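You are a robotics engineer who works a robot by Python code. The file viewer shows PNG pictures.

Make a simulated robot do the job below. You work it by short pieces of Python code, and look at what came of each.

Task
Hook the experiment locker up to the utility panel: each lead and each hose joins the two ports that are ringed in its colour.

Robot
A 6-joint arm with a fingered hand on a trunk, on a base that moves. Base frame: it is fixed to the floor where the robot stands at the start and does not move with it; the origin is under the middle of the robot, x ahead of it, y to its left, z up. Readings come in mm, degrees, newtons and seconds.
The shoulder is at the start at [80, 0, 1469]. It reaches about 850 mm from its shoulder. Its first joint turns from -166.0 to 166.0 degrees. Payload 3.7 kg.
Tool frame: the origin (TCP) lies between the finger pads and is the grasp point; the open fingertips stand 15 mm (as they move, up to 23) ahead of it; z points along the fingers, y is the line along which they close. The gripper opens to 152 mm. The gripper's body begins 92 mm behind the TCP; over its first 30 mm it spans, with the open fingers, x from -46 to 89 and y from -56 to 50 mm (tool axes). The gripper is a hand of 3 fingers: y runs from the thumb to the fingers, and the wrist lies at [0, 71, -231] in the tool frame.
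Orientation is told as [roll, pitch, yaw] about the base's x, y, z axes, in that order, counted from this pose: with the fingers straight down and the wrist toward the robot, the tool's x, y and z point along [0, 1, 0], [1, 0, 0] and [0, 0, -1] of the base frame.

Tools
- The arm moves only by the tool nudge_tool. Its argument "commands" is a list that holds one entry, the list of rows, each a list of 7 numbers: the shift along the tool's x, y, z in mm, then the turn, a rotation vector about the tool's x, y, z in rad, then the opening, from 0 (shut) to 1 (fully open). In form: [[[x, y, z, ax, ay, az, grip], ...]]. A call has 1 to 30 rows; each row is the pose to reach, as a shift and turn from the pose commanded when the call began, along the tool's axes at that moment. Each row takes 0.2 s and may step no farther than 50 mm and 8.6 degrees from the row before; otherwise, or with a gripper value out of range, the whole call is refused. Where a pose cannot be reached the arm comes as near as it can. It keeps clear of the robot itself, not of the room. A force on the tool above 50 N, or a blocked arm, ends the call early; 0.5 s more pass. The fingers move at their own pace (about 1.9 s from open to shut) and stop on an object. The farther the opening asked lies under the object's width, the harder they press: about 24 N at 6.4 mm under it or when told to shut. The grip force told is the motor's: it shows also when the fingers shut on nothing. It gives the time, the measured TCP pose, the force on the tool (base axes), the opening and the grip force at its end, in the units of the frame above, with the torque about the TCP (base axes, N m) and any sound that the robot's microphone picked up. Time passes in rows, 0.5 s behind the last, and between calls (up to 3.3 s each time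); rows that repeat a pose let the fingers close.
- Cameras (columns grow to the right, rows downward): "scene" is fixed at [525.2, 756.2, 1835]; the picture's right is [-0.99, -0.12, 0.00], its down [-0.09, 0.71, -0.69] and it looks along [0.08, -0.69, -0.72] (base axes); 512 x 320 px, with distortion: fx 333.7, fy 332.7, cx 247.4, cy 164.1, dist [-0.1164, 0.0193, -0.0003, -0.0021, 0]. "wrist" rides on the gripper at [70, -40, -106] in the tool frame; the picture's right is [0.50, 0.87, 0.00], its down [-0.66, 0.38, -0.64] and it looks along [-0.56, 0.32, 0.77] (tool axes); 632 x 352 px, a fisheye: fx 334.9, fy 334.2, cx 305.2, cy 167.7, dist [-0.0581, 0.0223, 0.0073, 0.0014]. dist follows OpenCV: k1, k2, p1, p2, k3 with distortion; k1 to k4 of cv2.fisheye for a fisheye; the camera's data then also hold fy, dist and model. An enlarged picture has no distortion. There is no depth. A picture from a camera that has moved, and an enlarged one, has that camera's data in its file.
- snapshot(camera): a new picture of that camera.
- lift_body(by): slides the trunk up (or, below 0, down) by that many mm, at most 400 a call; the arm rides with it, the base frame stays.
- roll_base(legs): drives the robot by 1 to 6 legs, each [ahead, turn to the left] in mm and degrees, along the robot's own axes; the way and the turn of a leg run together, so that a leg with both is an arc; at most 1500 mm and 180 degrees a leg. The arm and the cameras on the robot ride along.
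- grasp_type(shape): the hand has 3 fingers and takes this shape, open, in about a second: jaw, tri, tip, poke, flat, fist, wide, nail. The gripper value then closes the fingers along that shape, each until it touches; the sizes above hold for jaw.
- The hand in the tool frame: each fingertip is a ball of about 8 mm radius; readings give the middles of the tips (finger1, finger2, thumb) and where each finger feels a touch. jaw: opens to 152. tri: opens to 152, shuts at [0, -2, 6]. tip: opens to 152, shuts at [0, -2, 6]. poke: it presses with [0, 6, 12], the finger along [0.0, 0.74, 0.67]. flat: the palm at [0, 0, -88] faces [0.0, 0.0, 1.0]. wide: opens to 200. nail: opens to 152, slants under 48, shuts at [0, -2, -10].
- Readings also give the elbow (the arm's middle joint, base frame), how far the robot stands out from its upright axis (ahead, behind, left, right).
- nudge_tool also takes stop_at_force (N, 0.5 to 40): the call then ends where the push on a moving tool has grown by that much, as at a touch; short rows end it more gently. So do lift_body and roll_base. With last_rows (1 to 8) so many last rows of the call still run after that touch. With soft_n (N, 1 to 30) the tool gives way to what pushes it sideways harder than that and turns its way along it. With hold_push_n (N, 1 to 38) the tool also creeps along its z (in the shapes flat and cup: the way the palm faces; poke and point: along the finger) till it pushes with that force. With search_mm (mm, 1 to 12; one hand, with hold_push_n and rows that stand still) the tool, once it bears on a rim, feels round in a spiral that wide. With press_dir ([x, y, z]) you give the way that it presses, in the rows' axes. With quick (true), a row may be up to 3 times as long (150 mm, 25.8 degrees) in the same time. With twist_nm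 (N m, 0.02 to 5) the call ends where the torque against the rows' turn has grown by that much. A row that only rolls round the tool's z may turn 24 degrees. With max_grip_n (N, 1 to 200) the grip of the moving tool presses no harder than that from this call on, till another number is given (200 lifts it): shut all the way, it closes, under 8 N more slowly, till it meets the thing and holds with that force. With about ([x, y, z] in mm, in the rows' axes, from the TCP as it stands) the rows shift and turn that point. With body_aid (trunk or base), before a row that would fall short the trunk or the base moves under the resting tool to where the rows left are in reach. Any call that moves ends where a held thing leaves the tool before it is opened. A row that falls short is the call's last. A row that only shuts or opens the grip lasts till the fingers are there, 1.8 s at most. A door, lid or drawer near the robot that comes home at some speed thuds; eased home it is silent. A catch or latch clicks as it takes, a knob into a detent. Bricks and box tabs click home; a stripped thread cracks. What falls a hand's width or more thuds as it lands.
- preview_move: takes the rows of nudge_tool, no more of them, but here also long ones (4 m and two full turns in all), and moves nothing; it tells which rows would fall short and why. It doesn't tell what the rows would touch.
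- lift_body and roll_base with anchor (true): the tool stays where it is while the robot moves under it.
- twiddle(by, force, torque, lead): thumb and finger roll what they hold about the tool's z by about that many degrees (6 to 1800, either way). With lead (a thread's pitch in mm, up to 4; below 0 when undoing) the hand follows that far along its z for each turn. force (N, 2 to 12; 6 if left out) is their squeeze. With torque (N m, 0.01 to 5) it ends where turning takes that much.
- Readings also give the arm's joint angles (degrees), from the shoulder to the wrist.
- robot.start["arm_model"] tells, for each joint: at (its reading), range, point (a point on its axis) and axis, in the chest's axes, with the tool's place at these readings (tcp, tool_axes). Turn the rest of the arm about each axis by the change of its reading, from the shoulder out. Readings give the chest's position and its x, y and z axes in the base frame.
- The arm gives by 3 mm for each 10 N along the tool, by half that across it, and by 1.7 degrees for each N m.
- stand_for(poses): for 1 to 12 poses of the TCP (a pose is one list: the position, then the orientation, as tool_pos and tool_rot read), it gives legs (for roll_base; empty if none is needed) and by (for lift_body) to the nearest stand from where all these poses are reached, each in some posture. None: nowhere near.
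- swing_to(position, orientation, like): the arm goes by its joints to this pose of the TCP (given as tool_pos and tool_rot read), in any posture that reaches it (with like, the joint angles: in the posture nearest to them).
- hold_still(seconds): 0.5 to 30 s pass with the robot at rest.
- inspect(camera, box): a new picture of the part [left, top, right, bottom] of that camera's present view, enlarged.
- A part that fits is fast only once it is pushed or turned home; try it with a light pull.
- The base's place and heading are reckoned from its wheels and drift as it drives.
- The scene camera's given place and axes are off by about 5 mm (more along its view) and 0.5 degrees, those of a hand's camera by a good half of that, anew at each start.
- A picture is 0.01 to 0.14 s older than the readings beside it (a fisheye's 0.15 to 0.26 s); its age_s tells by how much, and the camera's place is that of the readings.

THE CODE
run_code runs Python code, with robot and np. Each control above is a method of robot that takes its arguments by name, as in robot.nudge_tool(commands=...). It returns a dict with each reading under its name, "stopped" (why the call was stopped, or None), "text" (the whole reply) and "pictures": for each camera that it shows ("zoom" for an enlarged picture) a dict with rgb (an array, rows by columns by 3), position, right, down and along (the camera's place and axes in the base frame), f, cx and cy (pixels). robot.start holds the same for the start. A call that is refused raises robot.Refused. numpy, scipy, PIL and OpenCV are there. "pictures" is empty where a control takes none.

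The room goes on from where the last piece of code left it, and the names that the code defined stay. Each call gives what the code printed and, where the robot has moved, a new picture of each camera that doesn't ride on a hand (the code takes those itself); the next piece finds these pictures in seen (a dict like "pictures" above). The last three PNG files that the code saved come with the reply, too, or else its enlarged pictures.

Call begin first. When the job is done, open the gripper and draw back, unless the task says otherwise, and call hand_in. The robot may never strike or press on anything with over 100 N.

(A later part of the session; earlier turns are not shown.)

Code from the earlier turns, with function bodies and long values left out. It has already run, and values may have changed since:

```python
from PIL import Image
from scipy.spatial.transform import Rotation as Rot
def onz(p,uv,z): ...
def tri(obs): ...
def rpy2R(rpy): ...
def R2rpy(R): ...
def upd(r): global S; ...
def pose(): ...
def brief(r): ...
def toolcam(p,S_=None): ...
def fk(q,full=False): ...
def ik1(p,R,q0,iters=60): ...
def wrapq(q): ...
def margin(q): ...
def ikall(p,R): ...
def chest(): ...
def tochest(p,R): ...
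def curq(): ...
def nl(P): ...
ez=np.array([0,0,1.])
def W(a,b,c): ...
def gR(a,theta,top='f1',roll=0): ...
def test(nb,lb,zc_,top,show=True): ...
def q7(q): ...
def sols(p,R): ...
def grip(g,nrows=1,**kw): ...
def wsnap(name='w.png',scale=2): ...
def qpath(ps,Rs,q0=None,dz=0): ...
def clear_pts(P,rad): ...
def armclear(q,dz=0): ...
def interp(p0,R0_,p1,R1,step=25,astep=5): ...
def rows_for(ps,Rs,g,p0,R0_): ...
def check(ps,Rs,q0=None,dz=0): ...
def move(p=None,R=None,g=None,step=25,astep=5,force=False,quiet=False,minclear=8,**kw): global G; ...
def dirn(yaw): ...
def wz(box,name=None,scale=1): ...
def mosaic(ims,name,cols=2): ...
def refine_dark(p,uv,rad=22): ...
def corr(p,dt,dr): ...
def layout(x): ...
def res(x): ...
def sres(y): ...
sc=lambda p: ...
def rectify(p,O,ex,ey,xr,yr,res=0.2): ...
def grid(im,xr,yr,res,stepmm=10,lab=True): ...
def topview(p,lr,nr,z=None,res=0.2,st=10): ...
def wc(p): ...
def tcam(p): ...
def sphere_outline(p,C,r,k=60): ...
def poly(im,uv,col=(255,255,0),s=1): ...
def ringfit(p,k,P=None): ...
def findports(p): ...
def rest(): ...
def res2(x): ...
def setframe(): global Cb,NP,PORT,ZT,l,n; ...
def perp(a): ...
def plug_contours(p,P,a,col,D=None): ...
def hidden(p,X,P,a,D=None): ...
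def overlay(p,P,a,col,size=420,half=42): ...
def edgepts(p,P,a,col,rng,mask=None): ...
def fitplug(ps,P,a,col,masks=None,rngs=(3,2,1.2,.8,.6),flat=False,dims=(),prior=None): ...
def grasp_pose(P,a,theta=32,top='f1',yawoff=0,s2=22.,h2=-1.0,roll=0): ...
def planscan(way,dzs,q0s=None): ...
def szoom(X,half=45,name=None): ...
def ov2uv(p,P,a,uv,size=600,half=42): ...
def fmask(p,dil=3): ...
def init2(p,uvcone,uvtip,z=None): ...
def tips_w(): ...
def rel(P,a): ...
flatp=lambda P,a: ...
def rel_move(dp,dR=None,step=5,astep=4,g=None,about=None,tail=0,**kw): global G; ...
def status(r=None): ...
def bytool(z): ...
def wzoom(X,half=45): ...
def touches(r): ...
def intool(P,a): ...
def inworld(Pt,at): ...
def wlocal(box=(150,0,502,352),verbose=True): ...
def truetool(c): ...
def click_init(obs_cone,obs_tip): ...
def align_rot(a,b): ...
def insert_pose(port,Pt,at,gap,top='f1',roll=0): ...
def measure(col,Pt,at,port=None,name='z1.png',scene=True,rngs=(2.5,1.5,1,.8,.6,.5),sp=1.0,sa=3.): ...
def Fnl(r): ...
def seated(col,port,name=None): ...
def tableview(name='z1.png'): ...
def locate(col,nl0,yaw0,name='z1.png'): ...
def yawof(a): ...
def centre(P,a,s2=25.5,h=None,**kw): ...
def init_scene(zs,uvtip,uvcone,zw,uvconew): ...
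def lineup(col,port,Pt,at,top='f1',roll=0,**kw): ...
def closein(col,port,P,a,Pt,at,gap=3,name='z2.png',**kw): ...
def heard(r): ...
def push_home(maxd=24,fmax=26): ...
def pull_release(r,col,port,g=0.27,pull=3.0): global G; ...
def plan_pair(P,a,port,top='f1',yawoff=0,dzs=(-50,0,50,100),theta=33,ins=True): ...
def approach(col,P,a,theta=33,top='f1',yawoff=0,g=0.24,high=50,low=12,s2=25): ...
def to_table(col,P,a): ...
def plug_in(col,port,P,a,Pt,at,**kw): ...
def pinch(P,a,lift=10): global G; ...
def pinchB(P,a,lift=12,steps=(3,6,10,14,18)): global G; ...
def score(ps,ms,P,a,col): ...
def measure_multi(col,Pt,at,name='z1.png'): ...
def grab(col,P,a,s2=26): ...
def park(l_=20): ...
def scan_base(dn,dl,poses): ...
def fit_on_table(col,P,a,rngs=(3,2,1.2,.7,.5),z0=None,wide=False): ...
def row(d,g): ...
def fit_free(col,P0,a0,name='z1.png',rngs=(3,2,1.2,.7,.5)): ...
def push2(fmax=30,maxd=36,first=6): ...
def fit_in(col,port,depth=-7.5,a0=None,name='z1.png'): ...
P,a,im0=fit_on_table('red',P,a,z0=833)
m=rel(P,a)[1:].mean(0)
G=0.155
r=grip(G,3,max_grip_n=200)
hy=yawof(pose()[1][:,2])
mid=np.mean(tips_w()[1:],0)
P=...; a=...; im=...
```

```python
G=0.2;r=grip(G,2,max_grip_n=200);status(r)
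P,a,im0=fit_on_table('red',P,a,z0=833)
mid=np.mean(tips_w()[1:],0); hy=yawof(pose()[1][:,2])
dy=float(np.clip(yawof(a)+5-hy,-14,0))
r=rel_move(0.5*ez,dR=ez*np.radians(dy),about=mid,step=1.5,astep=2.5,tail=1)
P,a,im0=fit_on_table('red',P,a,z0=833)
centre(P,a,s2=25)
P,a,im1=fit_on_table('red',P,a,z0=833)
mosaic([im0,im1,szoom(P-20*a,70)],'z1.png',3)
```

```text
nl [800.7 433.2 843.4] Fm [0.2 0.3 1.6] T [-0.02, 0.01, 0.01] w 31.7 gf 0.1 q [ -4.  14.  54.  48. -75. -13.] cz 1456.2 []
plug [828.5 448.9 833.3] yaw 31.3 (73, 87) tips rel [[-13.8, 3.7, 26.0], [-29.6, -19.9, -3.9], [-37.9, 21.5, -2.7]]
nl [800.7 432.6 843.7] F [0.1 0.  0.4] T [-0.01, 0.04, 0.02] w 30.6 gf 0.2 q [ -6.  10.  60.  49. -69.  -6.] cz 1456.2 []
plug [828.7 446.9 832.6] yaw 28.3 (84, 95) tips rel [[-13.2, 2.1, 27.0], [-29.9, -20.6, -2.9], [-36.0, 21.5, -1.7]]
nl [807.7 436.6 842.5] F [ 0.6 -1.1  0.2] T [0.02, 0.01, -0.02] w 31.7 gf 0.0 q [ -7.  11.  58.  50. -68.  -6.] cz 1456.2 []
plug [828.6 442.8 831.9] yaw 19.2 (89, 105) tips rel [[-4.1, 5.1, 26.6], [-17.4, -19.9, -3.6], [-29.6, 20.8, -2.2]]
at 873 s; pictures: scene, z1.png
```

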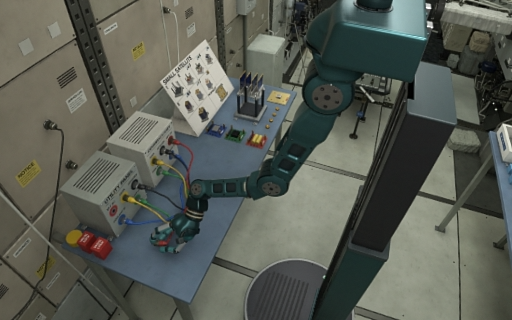

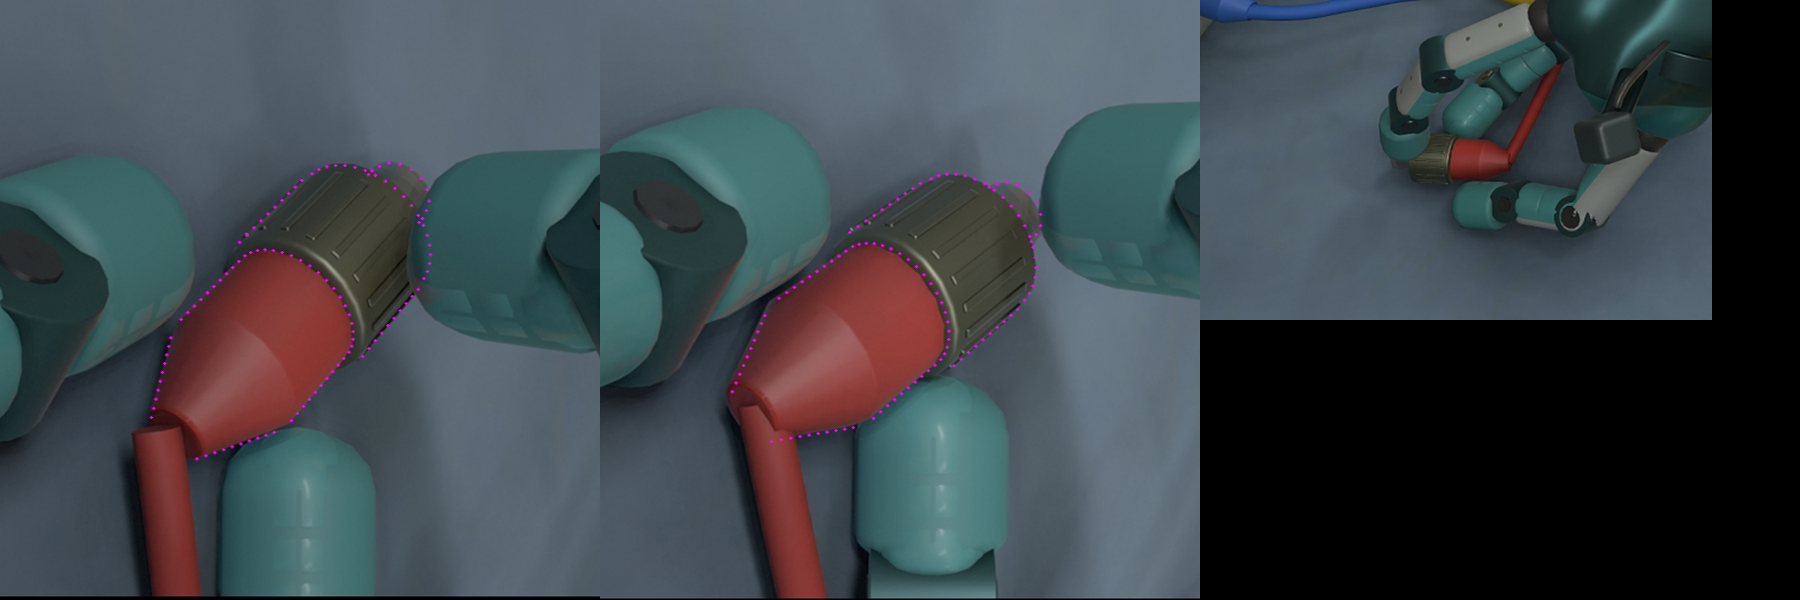

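```python
G=0.172;r=grip(G,2,max_grip_n=200);status(r)
G=0.15;r=grip(G,3,max_grip_n=200);status(r);print(r['fingertips'])
z0_=wzoom(P-18*a,42)
r=rel_move(7*ez,step=2,tail=2);print(r['fingertips'])
mosaic([z0_,wzoom(P-18*a+6*ez,42),szoom(P-20*a,60)],'z1.png',3)
```

```text
nl [809.  437.1 845.4] Fm [-0.3 -0.1  2.4] T [-0.01, 0.02, 0.04] w 23.4 gf 4.7 q [ -7.  11.  58.  50. -69.  -6.] cz 1455.8 ['touch: [-, [-13.6, 2.6, 6.7], [-4.4, -14.4, 5.2]]']
nl [806.9 437.3 841.6] Fm [-0.8 -0.2  4.6] T [-0.03, 0.04, -0.01] w 23.4 gf 0.1 q [ -7.  11.  58.  50. -68.  -6.] cz 1456.2 ['touch: [-, [-15.4, 4.8, 8.2], [-4.5, -14.7, 6.2]]']
[[17.0, 10.1, 5.6], [-18.3, 10.9, 7.6], [0.1, -20.5, 6.2]]
nl [808.6 437.2 849.3] Fm [-0.  -0.3 -0.7] T [-0.04, -0.01, 0.03] w 23.3 gf 0.0 q [ -7.  11.  60.  49. -70.  -4.] cz 1456.2 ['touch: [-, [-15.6, 5.4, 7.0], [-3.5, -15.3, 7.4]]']
[[17.0, 10.1, 5.6], [-18.2, 9.7, 7.4], [0.1, -20.5, 6.2]]
at 877 s; pictures: scene, z1.png
```

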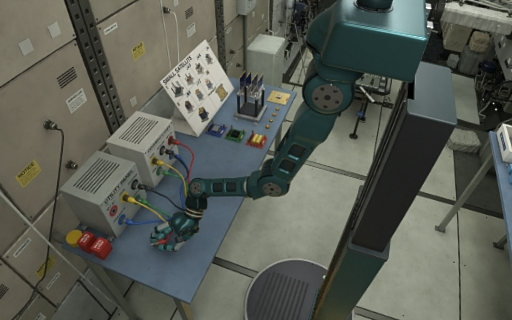

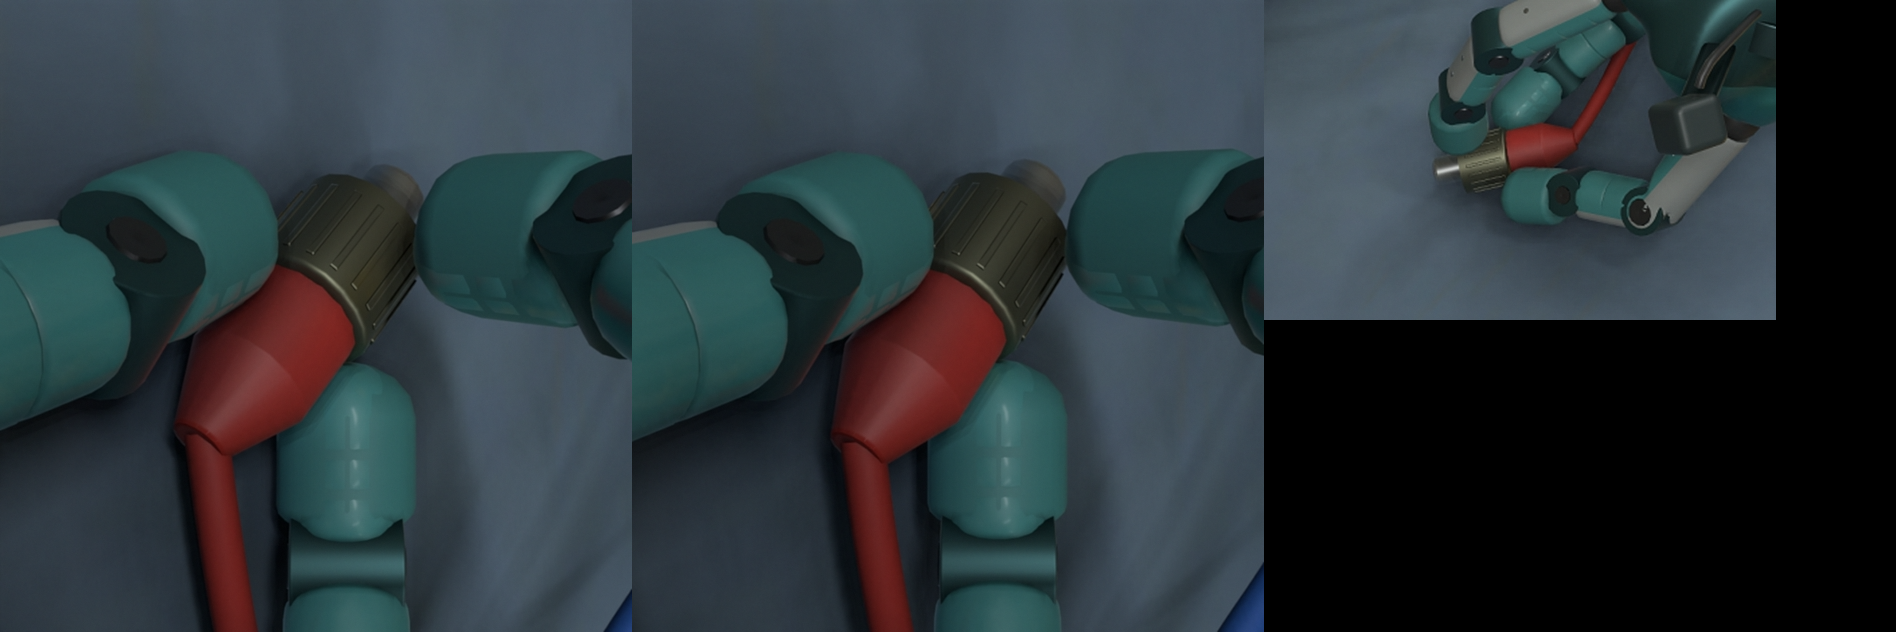

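```python
G=0.0;r=grip(G,5,max_grip_n=3);status(r)
r=grip(G,4,max_grip_n=7);status(r);print(r['fingertips'])
r=rel_move(W(-15,-8,24),step=5)
if not r['stopped']: r=rel_move(W(-60,-38,0),dR=ez*np.radians(10),step=8)
if not r['stopped']: r=rel_move(W(-68,-75,-12),dR=ez*np.radians(10),step=8)
tableview()
```

```text
nl [808.7 437.2 849.6] Fm [ 0.  -0.2  0.1] T [0.01, 0.01, 0.0] w 15.5 gf 2.4 q [ -7.  11.  60.  49. -70.  -4.] cz 1456.3 ['touch: [[-3.8, -1.7, 10.1], [-14.1, 1.8, 6.8], -]']
nl [809.9 436.2 851.2] Fm [0.6 0.  2.4] T [0.03, -0.01, -0.01] w 12.6 gf 6.7 q [ -7.  11.  60.  49. -70.  -4.] cz 1456.3 ['touch: [[-4.8, -3.1, 5.8], [-12.0, 2.5, 10.3], [-4.4, -11.9, 6.6]]']
[[-2.0, -0.6, 3.8], [-12.3, 7.0, 5.1], [-0.4, -15.0, 3.2]]
nl [803.2 434.7 859.8] F [ 0.1 -0.1 -1.1] T [0.0, 0.0, -0.01] w 4.1 gf 0.0 q [ -6.   8.  66.  48. -72.  -2.] cz 1455.6 ['stopped in row 4: the held thing left the tool; the commanded pose is now the measured one']
at 881 s; pictures: scene, z1.png
```

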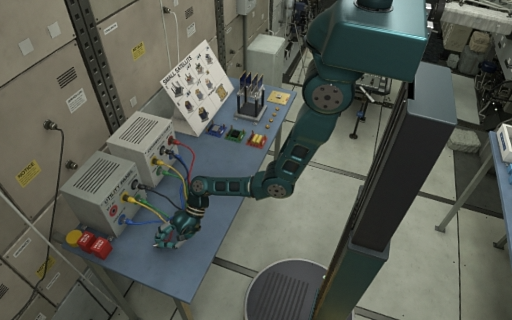

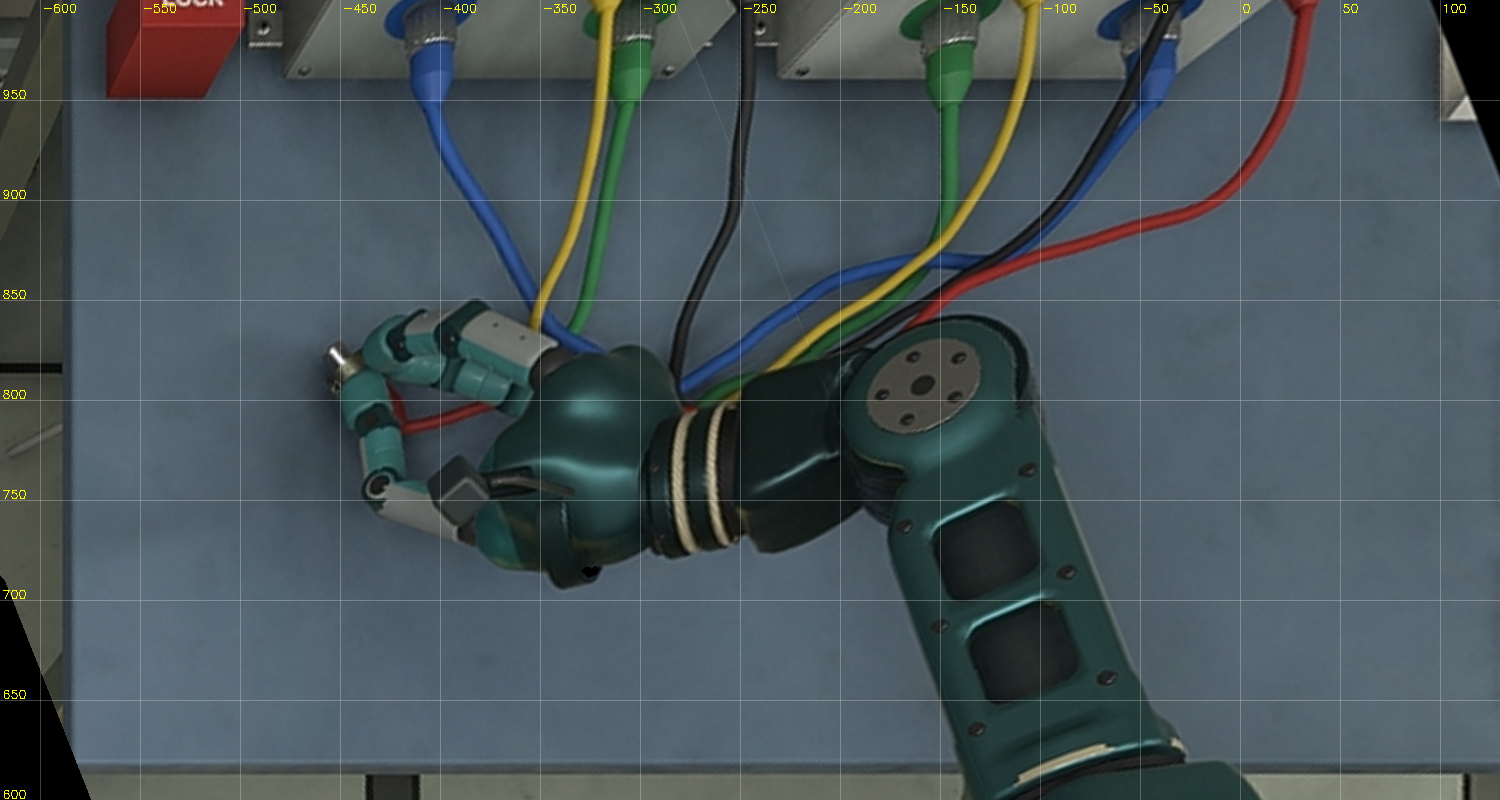

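```python
r=rel_move(W(-5,0,50),step=10,g=0.26,max_grip_n=200)
r=move(W(790,330,1050),gR(dirn(15),40))
r=move(W(800,150,1100),gR(dirn(-15),40))
tableview()
P,a=locate('red',(820,450),35,'z2.png')
def downR(a,sgn=1,tilt=0):
    x=sgn*np.array([a[0],a[1],0]);x/=np.linalg.norm(x);z=-ez;y=np.cross(z,x)
    return np.array([x,y,z]).T
for sgn in (1,-1):
    for nm,X,aa in (('pick',P-18*a,a),('via',W(660,310,850),dirn(58)),('put',W(696,369,833),dirn(60))):
        Rg=downR(aa,sgn);p0,R0_=pose();ps,Rs=interp(p0,R0_,X+3*ez,Rg,25,5);print(sgn,nm,check(ps,Rs))
```

```text
nl [798.7 434.7 909.8] F [-0.4 -0.8  0.6] T [0.03, 0.02, 0.01] w 39.0 gf 0.1 q [ -6.   5.  82.  46. -80.   8.] cz 1455.6 []
nl [ 787.7  329.6 1050.5] F [ 0.2 -0.3  0. ] T [-0.01, 0.01, 0.01] w 39.0 gf 0.1 q [   4.    1.  122.   42. -104.   43.] cz 1455.6 []
nl [ 801.1  149.5 1099.5] F [ 0.6 -0.4 -0.1] T [0.02, 0.01, -0.02] w 38.8 gf 0.3 q [  24.    6.  128.   39. -107.   57.] cz 1455.6 []
red [816.7 448.1 835.8] yaw 36.9 (113, 0.15)
1 pick {'ok': False, 'margin': np.float64(7.6), 'clear': array([269., 230.,  99., 114.,  91., 114.]), 'qend': array([-16.,  37.,  35.,  36., -88.,  62.])}
1 via {'ok': True, 'margin': np.float64(-7.4), 'clear': array([274., 230., 202., 160.,  91., 118.]), 'qend': array([  -4.,    8.,   81.,   26., -120.,   43.])}
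1 put {'ok': True, 'margin': np.float64(-1.6), 'clear': array([270., 230., 162., 143.,  74., 101.]), 'qend': array([ -13.,   18.,   63.,   28., -110.,   46.])}
-1 pick {'ok': True, 'margin': np.float64(-109.2), 'clear': array([275., 252., 161., 134.,  77., 104.]), 'qend': array([-33.,  36.,  33., -43., -71., 281.])}
-1 via {'ok': True, 'margin': np.float64(-69.9), 'clear': array([285., 257., 208., 160.,  91., 118.]), 'qend': array([-24.,  -8., 100., -35., -70., 242.])}
-1 put {'ok': True, 'margin': np.float64(-77.0), 'clear': array([285., 233., 190., 143.,  74., 101.]), 'qend': array([-31.,   2.,  85., -37., -70., 249.])}
at 886 s; pictures: scene, z1.png, z2.png
```

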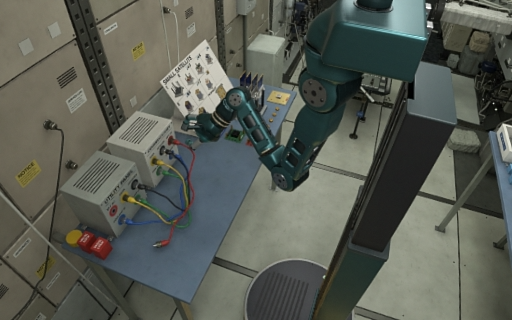

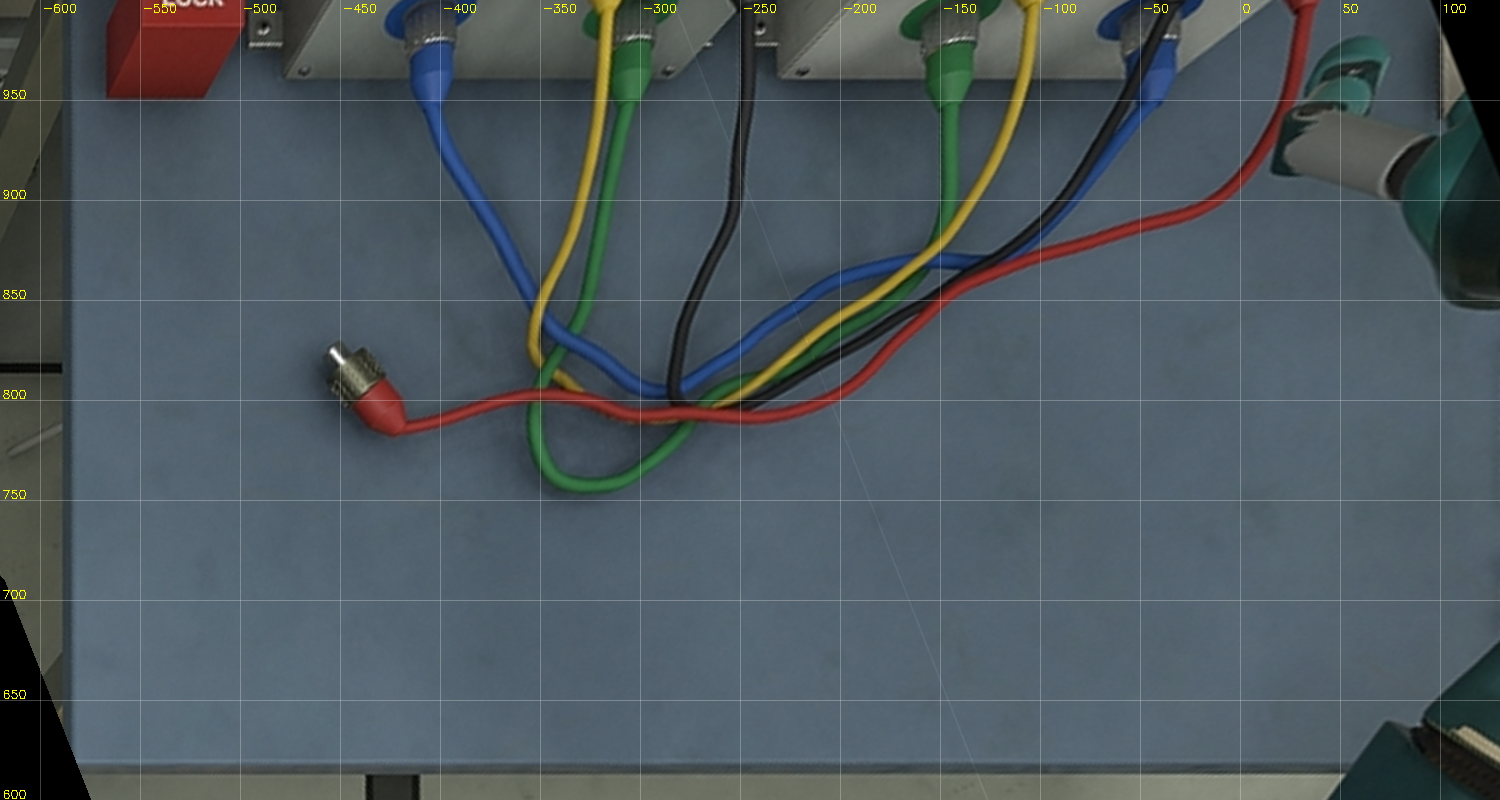

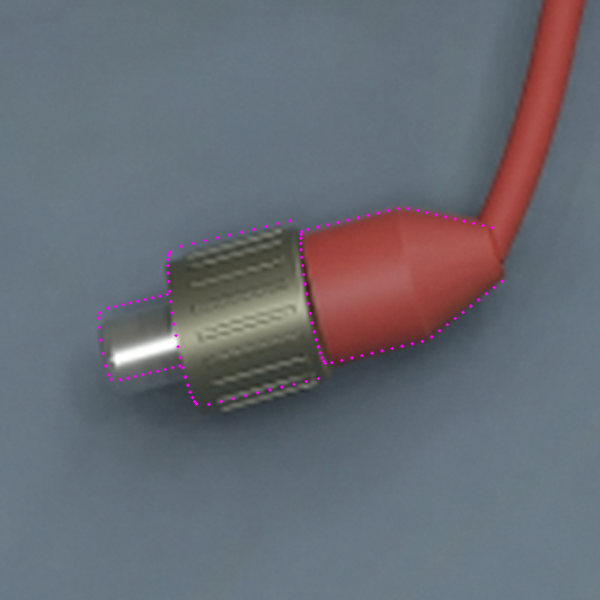

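```python
P,a=locate('red',(816,449),39,'z2.png')
def downR(a,k=0):
    x=np.array([a[0],a[1],0]);x/=np.linalg.norm(x);z=-ez;y=np.cross(z,x)
    return Rot.from_rotvec(ez*np.radians(60*k)).as_matrix()@np.array([x,y,z]).T
for k in (-2,-1,0,1,2):
  for dz in (0,-60):
    o=[]
    for nm,X,aa in (('above',P-18*a+70*ez,a),('pick',P-18*a,a),('via',W(670,315,850),dirn(58)),('put',W(696,369,833),dirn(60))):
        Rg=downR(aa,k);p0,R0_=pose();ps,Rs=interp(p0,R0_,X+3*ez,Rg,25,5);c=check(ps,Rs,dz=dz);o.append((nm,c['ok'],float(c['margin']),c['qend'][[0,4,5]].tolist()))
    print(k,dz,o)
```

```text
red [815.7 449.7 835.8] yaw 40.5 (118, 0.09)
-2 0 [('above', True, -26.5, [-26.0, -59.0, 198.0]), ('pick', True, -31.4, [-26.0, -43.0, 203.0]), ('via', True, 11.0, [-8.0, -54.0, 156.0]), ('put', True, 7.6, [-18.0, -49.0, 164.0])]
-2 -60 [('above', True, -23.8, [-26.0, -71.0, 196.0]), ('pick', True, -27.0, [-26.0, -57.0, 199.0]), ('via', True, -0.1, [-8.0, -66.0, 159.0]), ('put', True, 0.2, [-18.0, -62.0, 167.0])]
-1 0 [('above', True, 9.7, [-17.0, -72.0, 123.0]), ('pick', True, 10.3, [-17.0, -57.0, 111.0]), ('via', True, 8.2, [1.0, -90.0, 92.0]), ('put', True, 8.7, [-9.0, -81.0, 94.0])]
-1 -60 [('above', True, -1.3, [-17.0, -82.0, 129.0]), ('pick', True, -0.7, [-17.0, -70.0, 121.0]), ('via', True, -2.7, [1.0, -100.0, 100.0]), ('put', True, -2.2, [-9.0, -92.0, 103.0])]
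0 0 [('above', True, 2.9, [-16.0, -99.0, 66.0]), ('pick', False, 7.2, [-16.0, -89.0, 59.0]), ('via', True, -6.8, [-5.0, -119.0, 44.0]), ('put', True, -1.6, [-13.0, -110.0, 46.0])]
0 -60 [('above', True, -7.2, [-16.0, -111.0, 76.0]), ('pick', True, -3.6, [-16.0, -97.0, 64.0]), ('via', True, -17.7, [-5.0, -131.0, 51.0]), ('put', True, -12.3, [-13.0, -123.0, 53.0])]
1 0 [('above', False, -12.2, [-22.0, -115.0, 12.0]), ('pick', False, -4.4, [-22.0, -113.0, 12.0]), ('via', True, -16.7, [-16.0, -126.0, -15.0]), ('put', True, -12.5, [-22.0, -118.0, -9.0])]
1 -60 [('above', True, -22.8, [-22.0, -124.0, 14.0]), ('pick', False, -15.2, [-22.0, -111.0, 12.0]), ('via', True, -29.2, [-16.0, -139.0, -19.0]), ('put', True, -24.7, [-22.0, -133.0, -10.0])]
2 0 [('above', False, -15.4, [-30.0, -98.0, -37.0]), ('pick', False, -8.3, [-30.0, -92.0, -34.0]), ('via', True, -13.6, [-25.0, -107.0, -69.0]), ('put', True, -10.7, [-31.0, -103.0, -61.0])]
2 -60 [('above', True, -26.9, [-30.0, -120.0, -49.0]), ('pick', False, -20.0, [-30.0, -107.0, -41.0]), ('via', True, -26.3, [-25.0, -117.0, -77.0]), ('put', True, -23.2, [-31.0, -115.0, -70.0])]
at 886 s; pictures: z2.png
```

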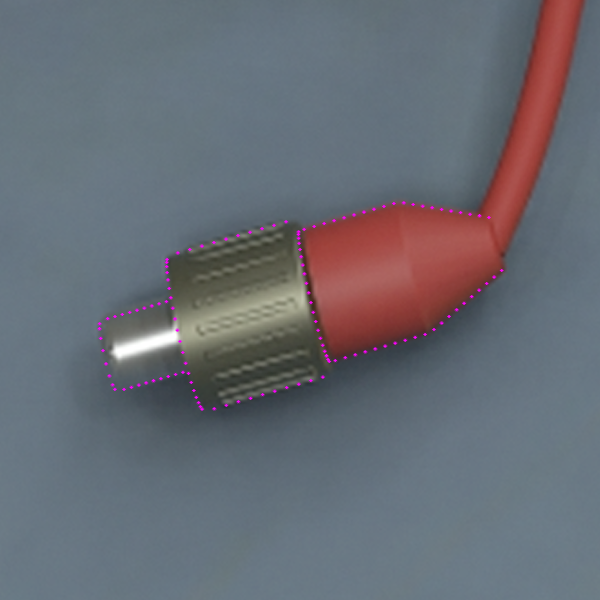

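```python
Pw=P+W(1,-3.5,0); lf=np.cross(ez,a)
Rg=downR(a,-1); X=Pw-16*a+5*lf; X[2]=836
r=move(W(790,330,1030),gR(dirn(15),55))
r=move(X+85*ez,Rg,g=0.31)
r=move(X+25*ez,Rg,step=12);rest()
P,a,im=fit_on_table('red',Pw,a,wide=True)
mosaic([im,szoom(P-20*a,70)],'z1.png',2)
```

```text
Traceback (most recent call last):
  File "code161", line 3, in <module>
    r=move(W(790,330,1030),gR(dirn(15),55))
  File "code11", line 35, in move
    if not force and(not c['ok'] or c['margin']<1 or c['clear'].min()<minclear): raise RuntimeError(f'check failed {c}')
                                                                                 ^^^^^^^^^^^^^^^^^^^^^^^^^^^^^^^^^^^^^^^
RuntimeError: check failed {'ok': True, 'margin': np.float64(-0.3), 'clear': array([272., 309., 287., 259., 208., 234.]), 'qend': array([   1.,   10.,  113.,   40., -115.,   54.])}
at 886 s; pictures: none, as the robot has not moved
```

```python
r=move(X+130*ez,Rg,g=0.31)
r=move(X+70*ez,Rg)
r=move(X+25*ez,Rg,step=12);rest()
P,a,im=fit_on_table('red',Pw,a,wide=True)
mosaic([im,szoom(P-20*a,70)],'z1.png',2)
```

```text
nl [800.1 440.6 965.9] F [ 1.2 -0.9 -0.9] T [-0.01, 0.01, -0.04] w 46.7 gf 0.1 q [-18.  22.  85.  31. -82. 130.] cz 1455.7 []
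nl [802.4 439.9 905.9] F [ 0.4 -0.3  0.2] T [0.01, 0.04, 0.02] w 46.7 gf 0.0 q [-17.  21.  73.  33. -71. 122.] cz 1455.7 []
nl [801.1 438.2 860.4] F [0.3 0.1 0.3] T [-0.01, -0.03, 0.02] w 46.7 gf 0.0 q [-17.  22.  62.  36. -62. 116.] cz 1455.7 []
plug [819.7 446.6 831.9] yaw 40.7 (87, 124) tips rel [[-19.8, -26.4, 22.2], [-46.9, 20.7, 22.1], [7.9, 21.2, 23.0]]
at 892 s; pictures: scene, z1.png
```

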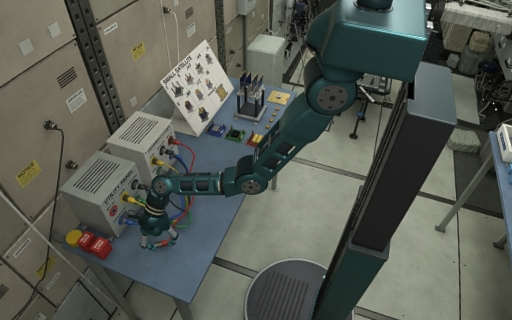

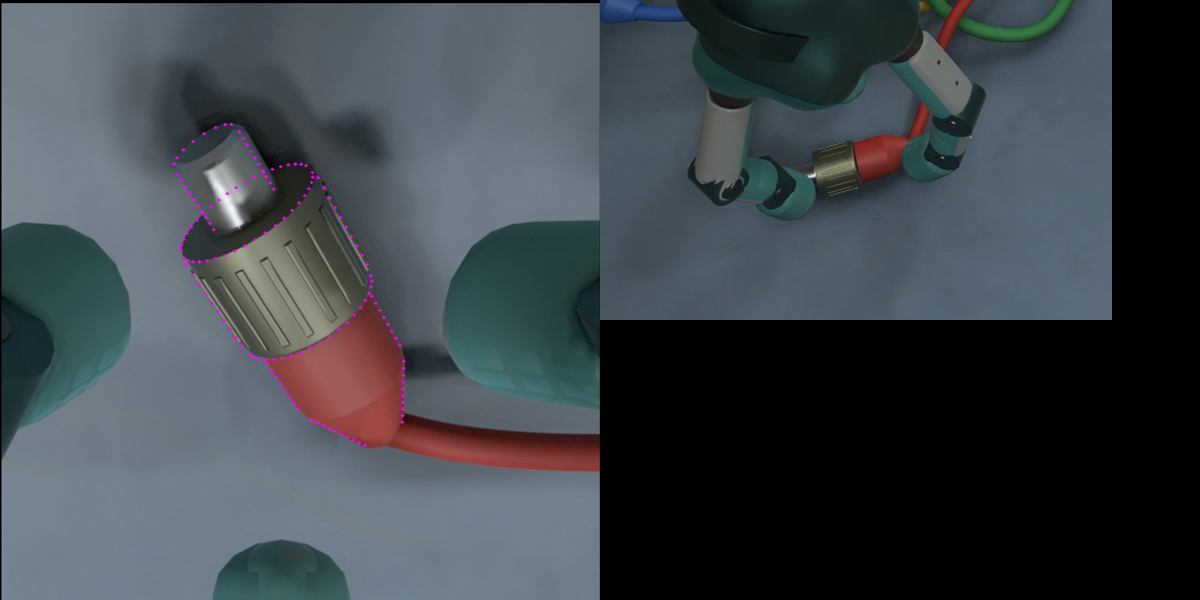

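```python
ah=np.array([a[0],a[1],0]);ah/=np.linalg.norm(ah)
r=rel_move(3.3*ah-19*ez,step=4,tail=2)
for i in range(7):
    r=rel_move(-1.5*ez,step=1,tail=2)
    if Fnl(r)[2]>1.5: break
r=rel_move(1.0*ez,step=1,tail=2)
P,a,im=fit_on_table('red',P,a,z0=833)
G=0.25;r=grip(G,1,max_grip_n=200)
G=0.0;r=grip(G,6,max_grip_n=5);status(r);print(r['fingertips'])
z0_=wzoom(P-18*a,42)
r=rel_move(8*ez,step=2,tail=2);print(r['fingertips'])
mosaic([im,z0_,wzoom(P-18*a+8*ez,42)],'z1.png',3)
```

```text
nl [801.4 442.4 841.9] Fm [ 0.1  0.3 -0.1] T [0.01, -0.01, 0.0] w 46.7 gf 0.1 q [-18.  24.  54.  37. -57. 113.] cz 1455.6 []
nl [802.1 442.7 839.7] Fm [0.4 0.2 0.1] T [-0.02, 0.01, 0.0] w 46.7 gf 0.1 q [-18.  24.  54.  38. -57. 112.] cz 1455.6 []
nl [804.5 441.9 839.5] Fm [-0.  -0.2 -0.4] T [-0.01, -0.03, -0.01] w 46.7 gf 0.1 q [-18.  25.  53.  38. -57. 112.] cz 1455.6 []
nl [803.3 439.6 837.4] Fm [0.1 0.1 0.2] T [0.0, 0.01, 0.0] w 46.7 gf 0.0 q [-18.  25.  53.  38. -56. 112.] cz 1455.6 []
nl [803.8 441.2 836.1] Fm [0.  0.1 0.1] T [0.0, 0.01, -0.01] w 46.7 gf 0.0 q [-18.  25.  52.  38. -56. 111.] cz 1455.6 []
nl [803.2 441.6 836.4] Fm [-0.2  0.   1.6] T [-0.03, 0.01, -0.02] w 46.8 gf 0.1 q [-18.  25.  51.  38. -56. 111.] cz 1456.4 ['touch: [[26.1, 17.9, 15.7], [-25.6, 16.2, 16.3], -]']
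nl [803.2 441.6 836.4] Fm [-0.3  0.2  0.6] T [-0.02, 0.02, -0.01] w 46.8 gf 0.0 q [-18.  25.  52.  38. -56. 111.] cz 1456.3 []
plug [818.5 447.1 832.3] yaw 40.3 (90, 123) tips rel [[-15.0, -26.2, -2.4], [-42.4, 20.7, -2.5], [12.3, 21.7, -1.6]]
nl [802.8 441.3 836.9] Fm [ 0.2 -0.4  1.3] T [-0.03, -0.02, -0.03] w 22.0 gf 5.1 q [-18.  25.  51.  38. -56. 112.] cz 1456.3 ['touch: [[14.7, 9.3, 5.3], [-10.1, 11.3, 3.9], [3.0, -12.5, 5.0]]']
[[20.0, 11.9, 7.1], [-16.1, 9.1, 5.6], [0.0, -16.5, 4.5]]
nl [802.9 441.6 843.4] Fm [-0.3  0.2 -0.3] T [-0.05, 0.01, -0.01] w 23.0 gf 4.6 q [-18.  24.  54.  37. -58. 113.] cz 1456.3 ['touch: [[14.8, 9.6, 4.0], [-10.2, 10.9, 3.2], [3.7, -11.9, 5.0]]']
[[20.4, 11.8, 5.6], [-15.7, 9.0, 5.5], [0.0, -16.5, 4.5]]
at 903 s; pictures: scene, z1.png
```

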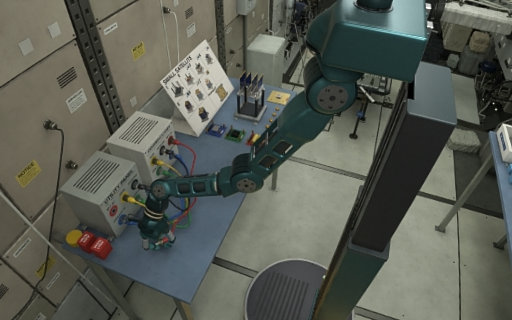

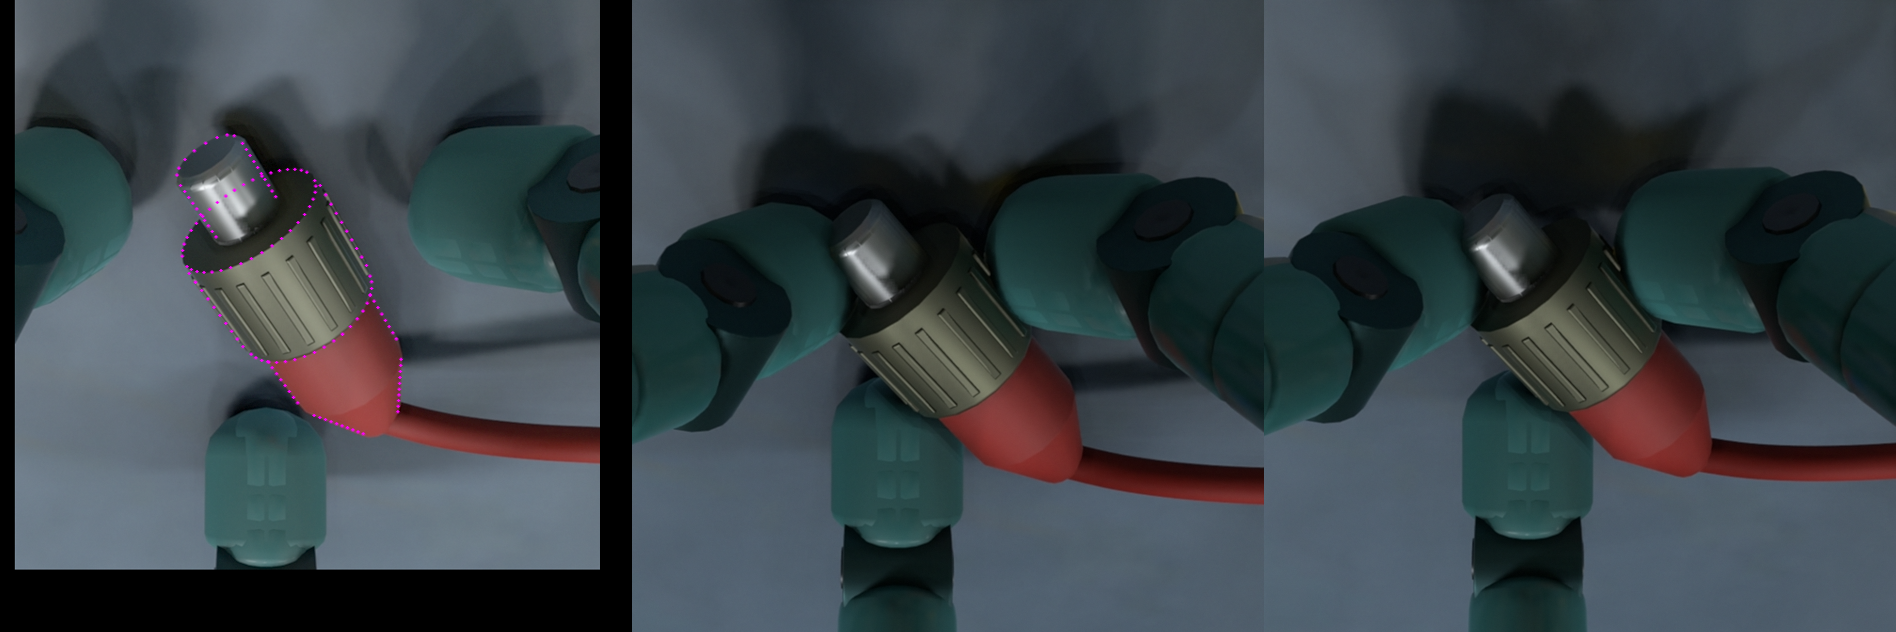

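```python
r=rel_move(8*ez,step=3)
if not r['stopped']: r=rel_move(W(-72,-32,0),dR=ez*np.radians(10),step=7)
if not r['stopped']: r=rel_move(W(-60,-90,-3),dR=ez*np.radians(8),step=8)
if not r['stopped']: r=rel_move(W(26,48,-4),step=6,tail=2)
tableview()
Image.fromarray(wzoom(pose()[0],70)['rgb']).save('z2.png')
```

```text
nl [803.  441.8 852.5] F [ 0.7 -0.6 -0.7] T [-0.01, 0.0, 0.02] w 22.4 gf 5.4 q [-18.  24.  57.  36. -60. 115.] cz 1456.3 ['touch: [[14.1, 9.5, 3.6], [-10.2, 12.1, 3.8], [3.6, -12.6, 4.9]]']
nl [731.2 409.9 851.5] F [-0.1  0.5 -0.4] T [0.01, 0.04, -0.01] w 22.4 gf 5.1 q [-15.  10.  78.  38. -72. 108.] cz 1456.4 ['touch: [[13.1, 8.5, 4.5], [-10.5, 11.3, 3.6], [3.6, -12.7, 5.3]]']
nl [668.4 319.3 849.7] F [ 0.2  0.4 -0.9] T [0.02, 0.06, 0.04] w 22.5 gf 5.2 q [ -0.  -1.  91.  40. -89.  92.] cz 1456.3 ['touch: [[13.7, 8.9, 4.0], [-9.8, 10.7, 2.6], [4.4, -12.6, 4.7]]']
nl [696.4 368.1 844.4] Fm [-0.3  0.1 -0.2] T [0.0, -0.03, 0.04] w 22.4 gf 4.7 q [ -9.   4.  84.  40. -82.  97.] cz 1456.3 ['touch: [[13.7, 9.5, 3.6], [-10.2, 10.9, 2.9], [4.1, -12.6, 4.7]]']
Traceback (most recent call last):
  File "code164", line 6, in <module>
    Image.fromarray(wzoom(pose()[0],70)['rgb']).save('z2.png')
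                    ~~~~~^^^^^^^^^^^^^^
  File "code34", line 9, in wzoom
    return bytool(wz([float(c[0]-h),float(c[1]-h),float(c[0]+h),float(c[1]+h)]))
                  ~~^^^^^^^^^^^^^^^^^^^^^^^^^^^^^^^^^^^^^^^^^^^^^^^^^^^^^^^^^^^
  File "code12", line 4, in wz
    z=robot.inspect(camera='wrist',box=box)['pictures']['zoom']; z['tool']=pose()
      ~~~~~~~~~~~~~^^^^^^^^^^^^^^^^^^^^^^^^
Refused: -3.955266325991488 is not a number from 0 to 352
at 913 s; pictures: scene, z1.png
```

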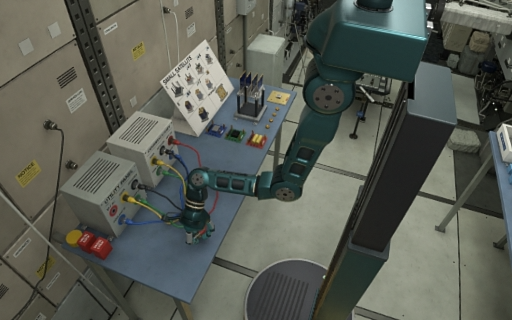

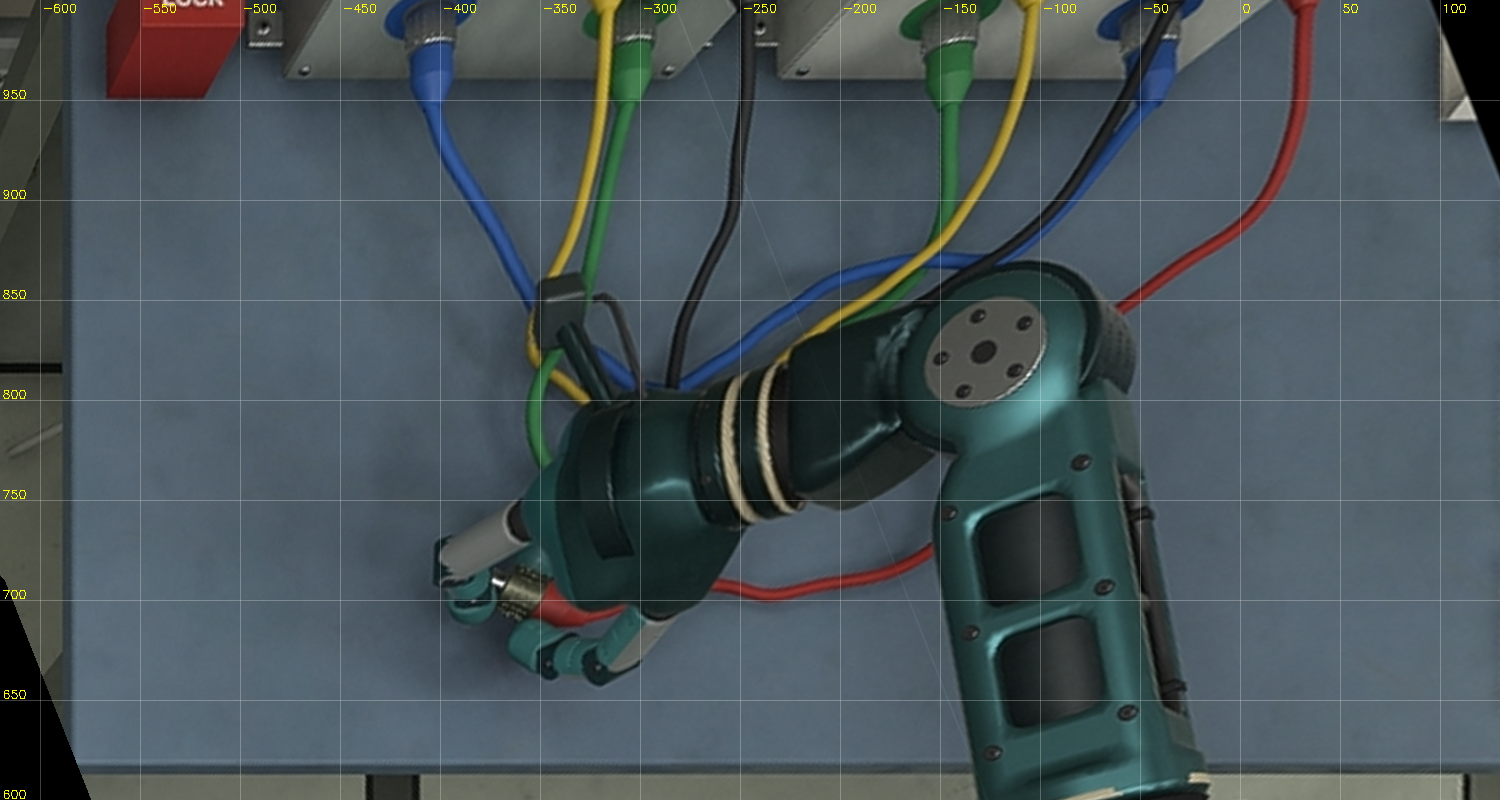

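```python
r=rel_move(W(8,14,-4),step=4,tail=2)
for i in range(7):
    r=rel_move(-1.3*ez,step=1,tail=2)
    if Fnl(r)[2]>0.8: break
G=0.27;r=grip(G,2,max_grip_n=200);status(r)
r=rel_move(12*ez,step=4)
r=rel_move(60*ez,step=12)
r=move(W(790,250,1030),gR(dirn(0),45))
r=move(W(820,60,1090),gR(dirn(-25),35))
tableview()
P,a=locate('red',(712,394),62,'z2.png')
```

```text
nl [704.9 381.8 840.5] Fm [-0.1  0.  -0.4] T [0.0, 0.0, -0.02] w 22.6 gf 5.2 q [-11.   6.  80.  40. -79.  98.] cz 1456.3 ['touch: [[14.3, 9.4, 3.9], [-9.9, 10.8, 3.5], [4.7, -13.6, 5.1]]']
nl [705.7 382.2 840. ] Fm [ 0.2  0.1 -0.1] T [-0.01, 0.03, -0.01] w 22.6 gf 5.0 q [-11.   6.  80.  40. -79.  98.] cz 1456.3 ['touch: [[14.2, 9.2, 3.5], [-10.4, 10.2, 3.7], [3.9, -12.8, 5.2]]']
nl [703.9 381.4 837.6] Fm [ 0.1  0.2 -0.3] T [0.03, 0.0, 0.01] w 22.4 gf 4.9 q [-11.   7.  80.  40. -79.  98.] cz 1456.3 ['touch: [[13.7, 8.9, 3.9], [-10.4, 11.2, 3.3], [4.0, -13.2, 5.0]]']
nl [704.6 382.1 835.8] Fm [-0.1 -0.1 -0.4] T [0.0, -0.04, 0.02] w 22.8 gf 5.4 q [-11.   7.  79.  40. -79.  98.] cz 1456.3 ['touch: [[14.0, 9.2, 3.7], [-9.4, 10.8, 3.3], [3.9, -12.6, 5.6]]']
nl [705.1 380.3 835.4] Fm [ 0.  -0.1  0.6] T [-0.02, -0.03, -0.02] w 22.2 gf 4.9 q [-11.   7.  79.  40. -78.  97.] cz 1456.4 ['touch: [[15.3, 8.9, 6.2], [-9.4, 11.9, 4.6], [3.9, -12.7, 4.9]]']
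nl [705.3 380.2 835.2] Fm [-0.2 -0.2  2.6] T [-0.04, -0.05, 0.02] w 22.6 gf 5.5 q [-11.   7.  79.  40. -78.  97.] cz 1456.4 ['touch: [[15.2, 9.1, 8.0], [-10.0, 10.7, 2.5], [4.8, -12.9, 5.7]]']
nl [705.4 380.6 835. ] Fm [-0.2  0.3  2. ] T [0.0, 0.01, -0.03] w 37.8 gf 9.6 q [-11.   7.  79.  40. -78.  97.] cz 1456.4 ['touch: [[15.0, 9.9, 4.3], [-6.5, 7.7, 2.6], [2.5, -11.5, 1.3]]']
nl [705.9 381.  840.3] F [-0.5  0.4 -0.4] T [-0.01, 0.0, -0.04] w 41.5 gf 0.1 q [-11.   6.  80.  40. -79.  98.] cz 1456.3 ['stopped in row 3: the held thing left the tool; the commanded pose is now the measured one']
nl [704.6 382.1 901.7] F [ 0.5 -0.9 -0.4] T [-0.04, 0.01, 0.0] w 41.5 gf 0.0 q [-11.   6.  95.  39. -90. 107.] cz 1456.3 []
nl [ 790.4  250.3 1029.4] F [ 0.3 -0.6 -1. ] T [0.03, -0.04, -0.01] w 41.5 gf 0.1 q [  12.    1.  120.   39. -104.   49.] cz 1456.3 []
nl [ 819.1   58.1 1090.8] F [-0.4 -0.3  0.2] T [-0.01, 0.0, -0.01] w 41.5 gf 0.1 q [ 34.   8. 118.  38. -97.  50.] cz 1456.3 []
red [711.9 392.2 835.8] yaw 70.0 (94, 0.17)
at 931 s; pictures: scene, z1.png, z2.png
```

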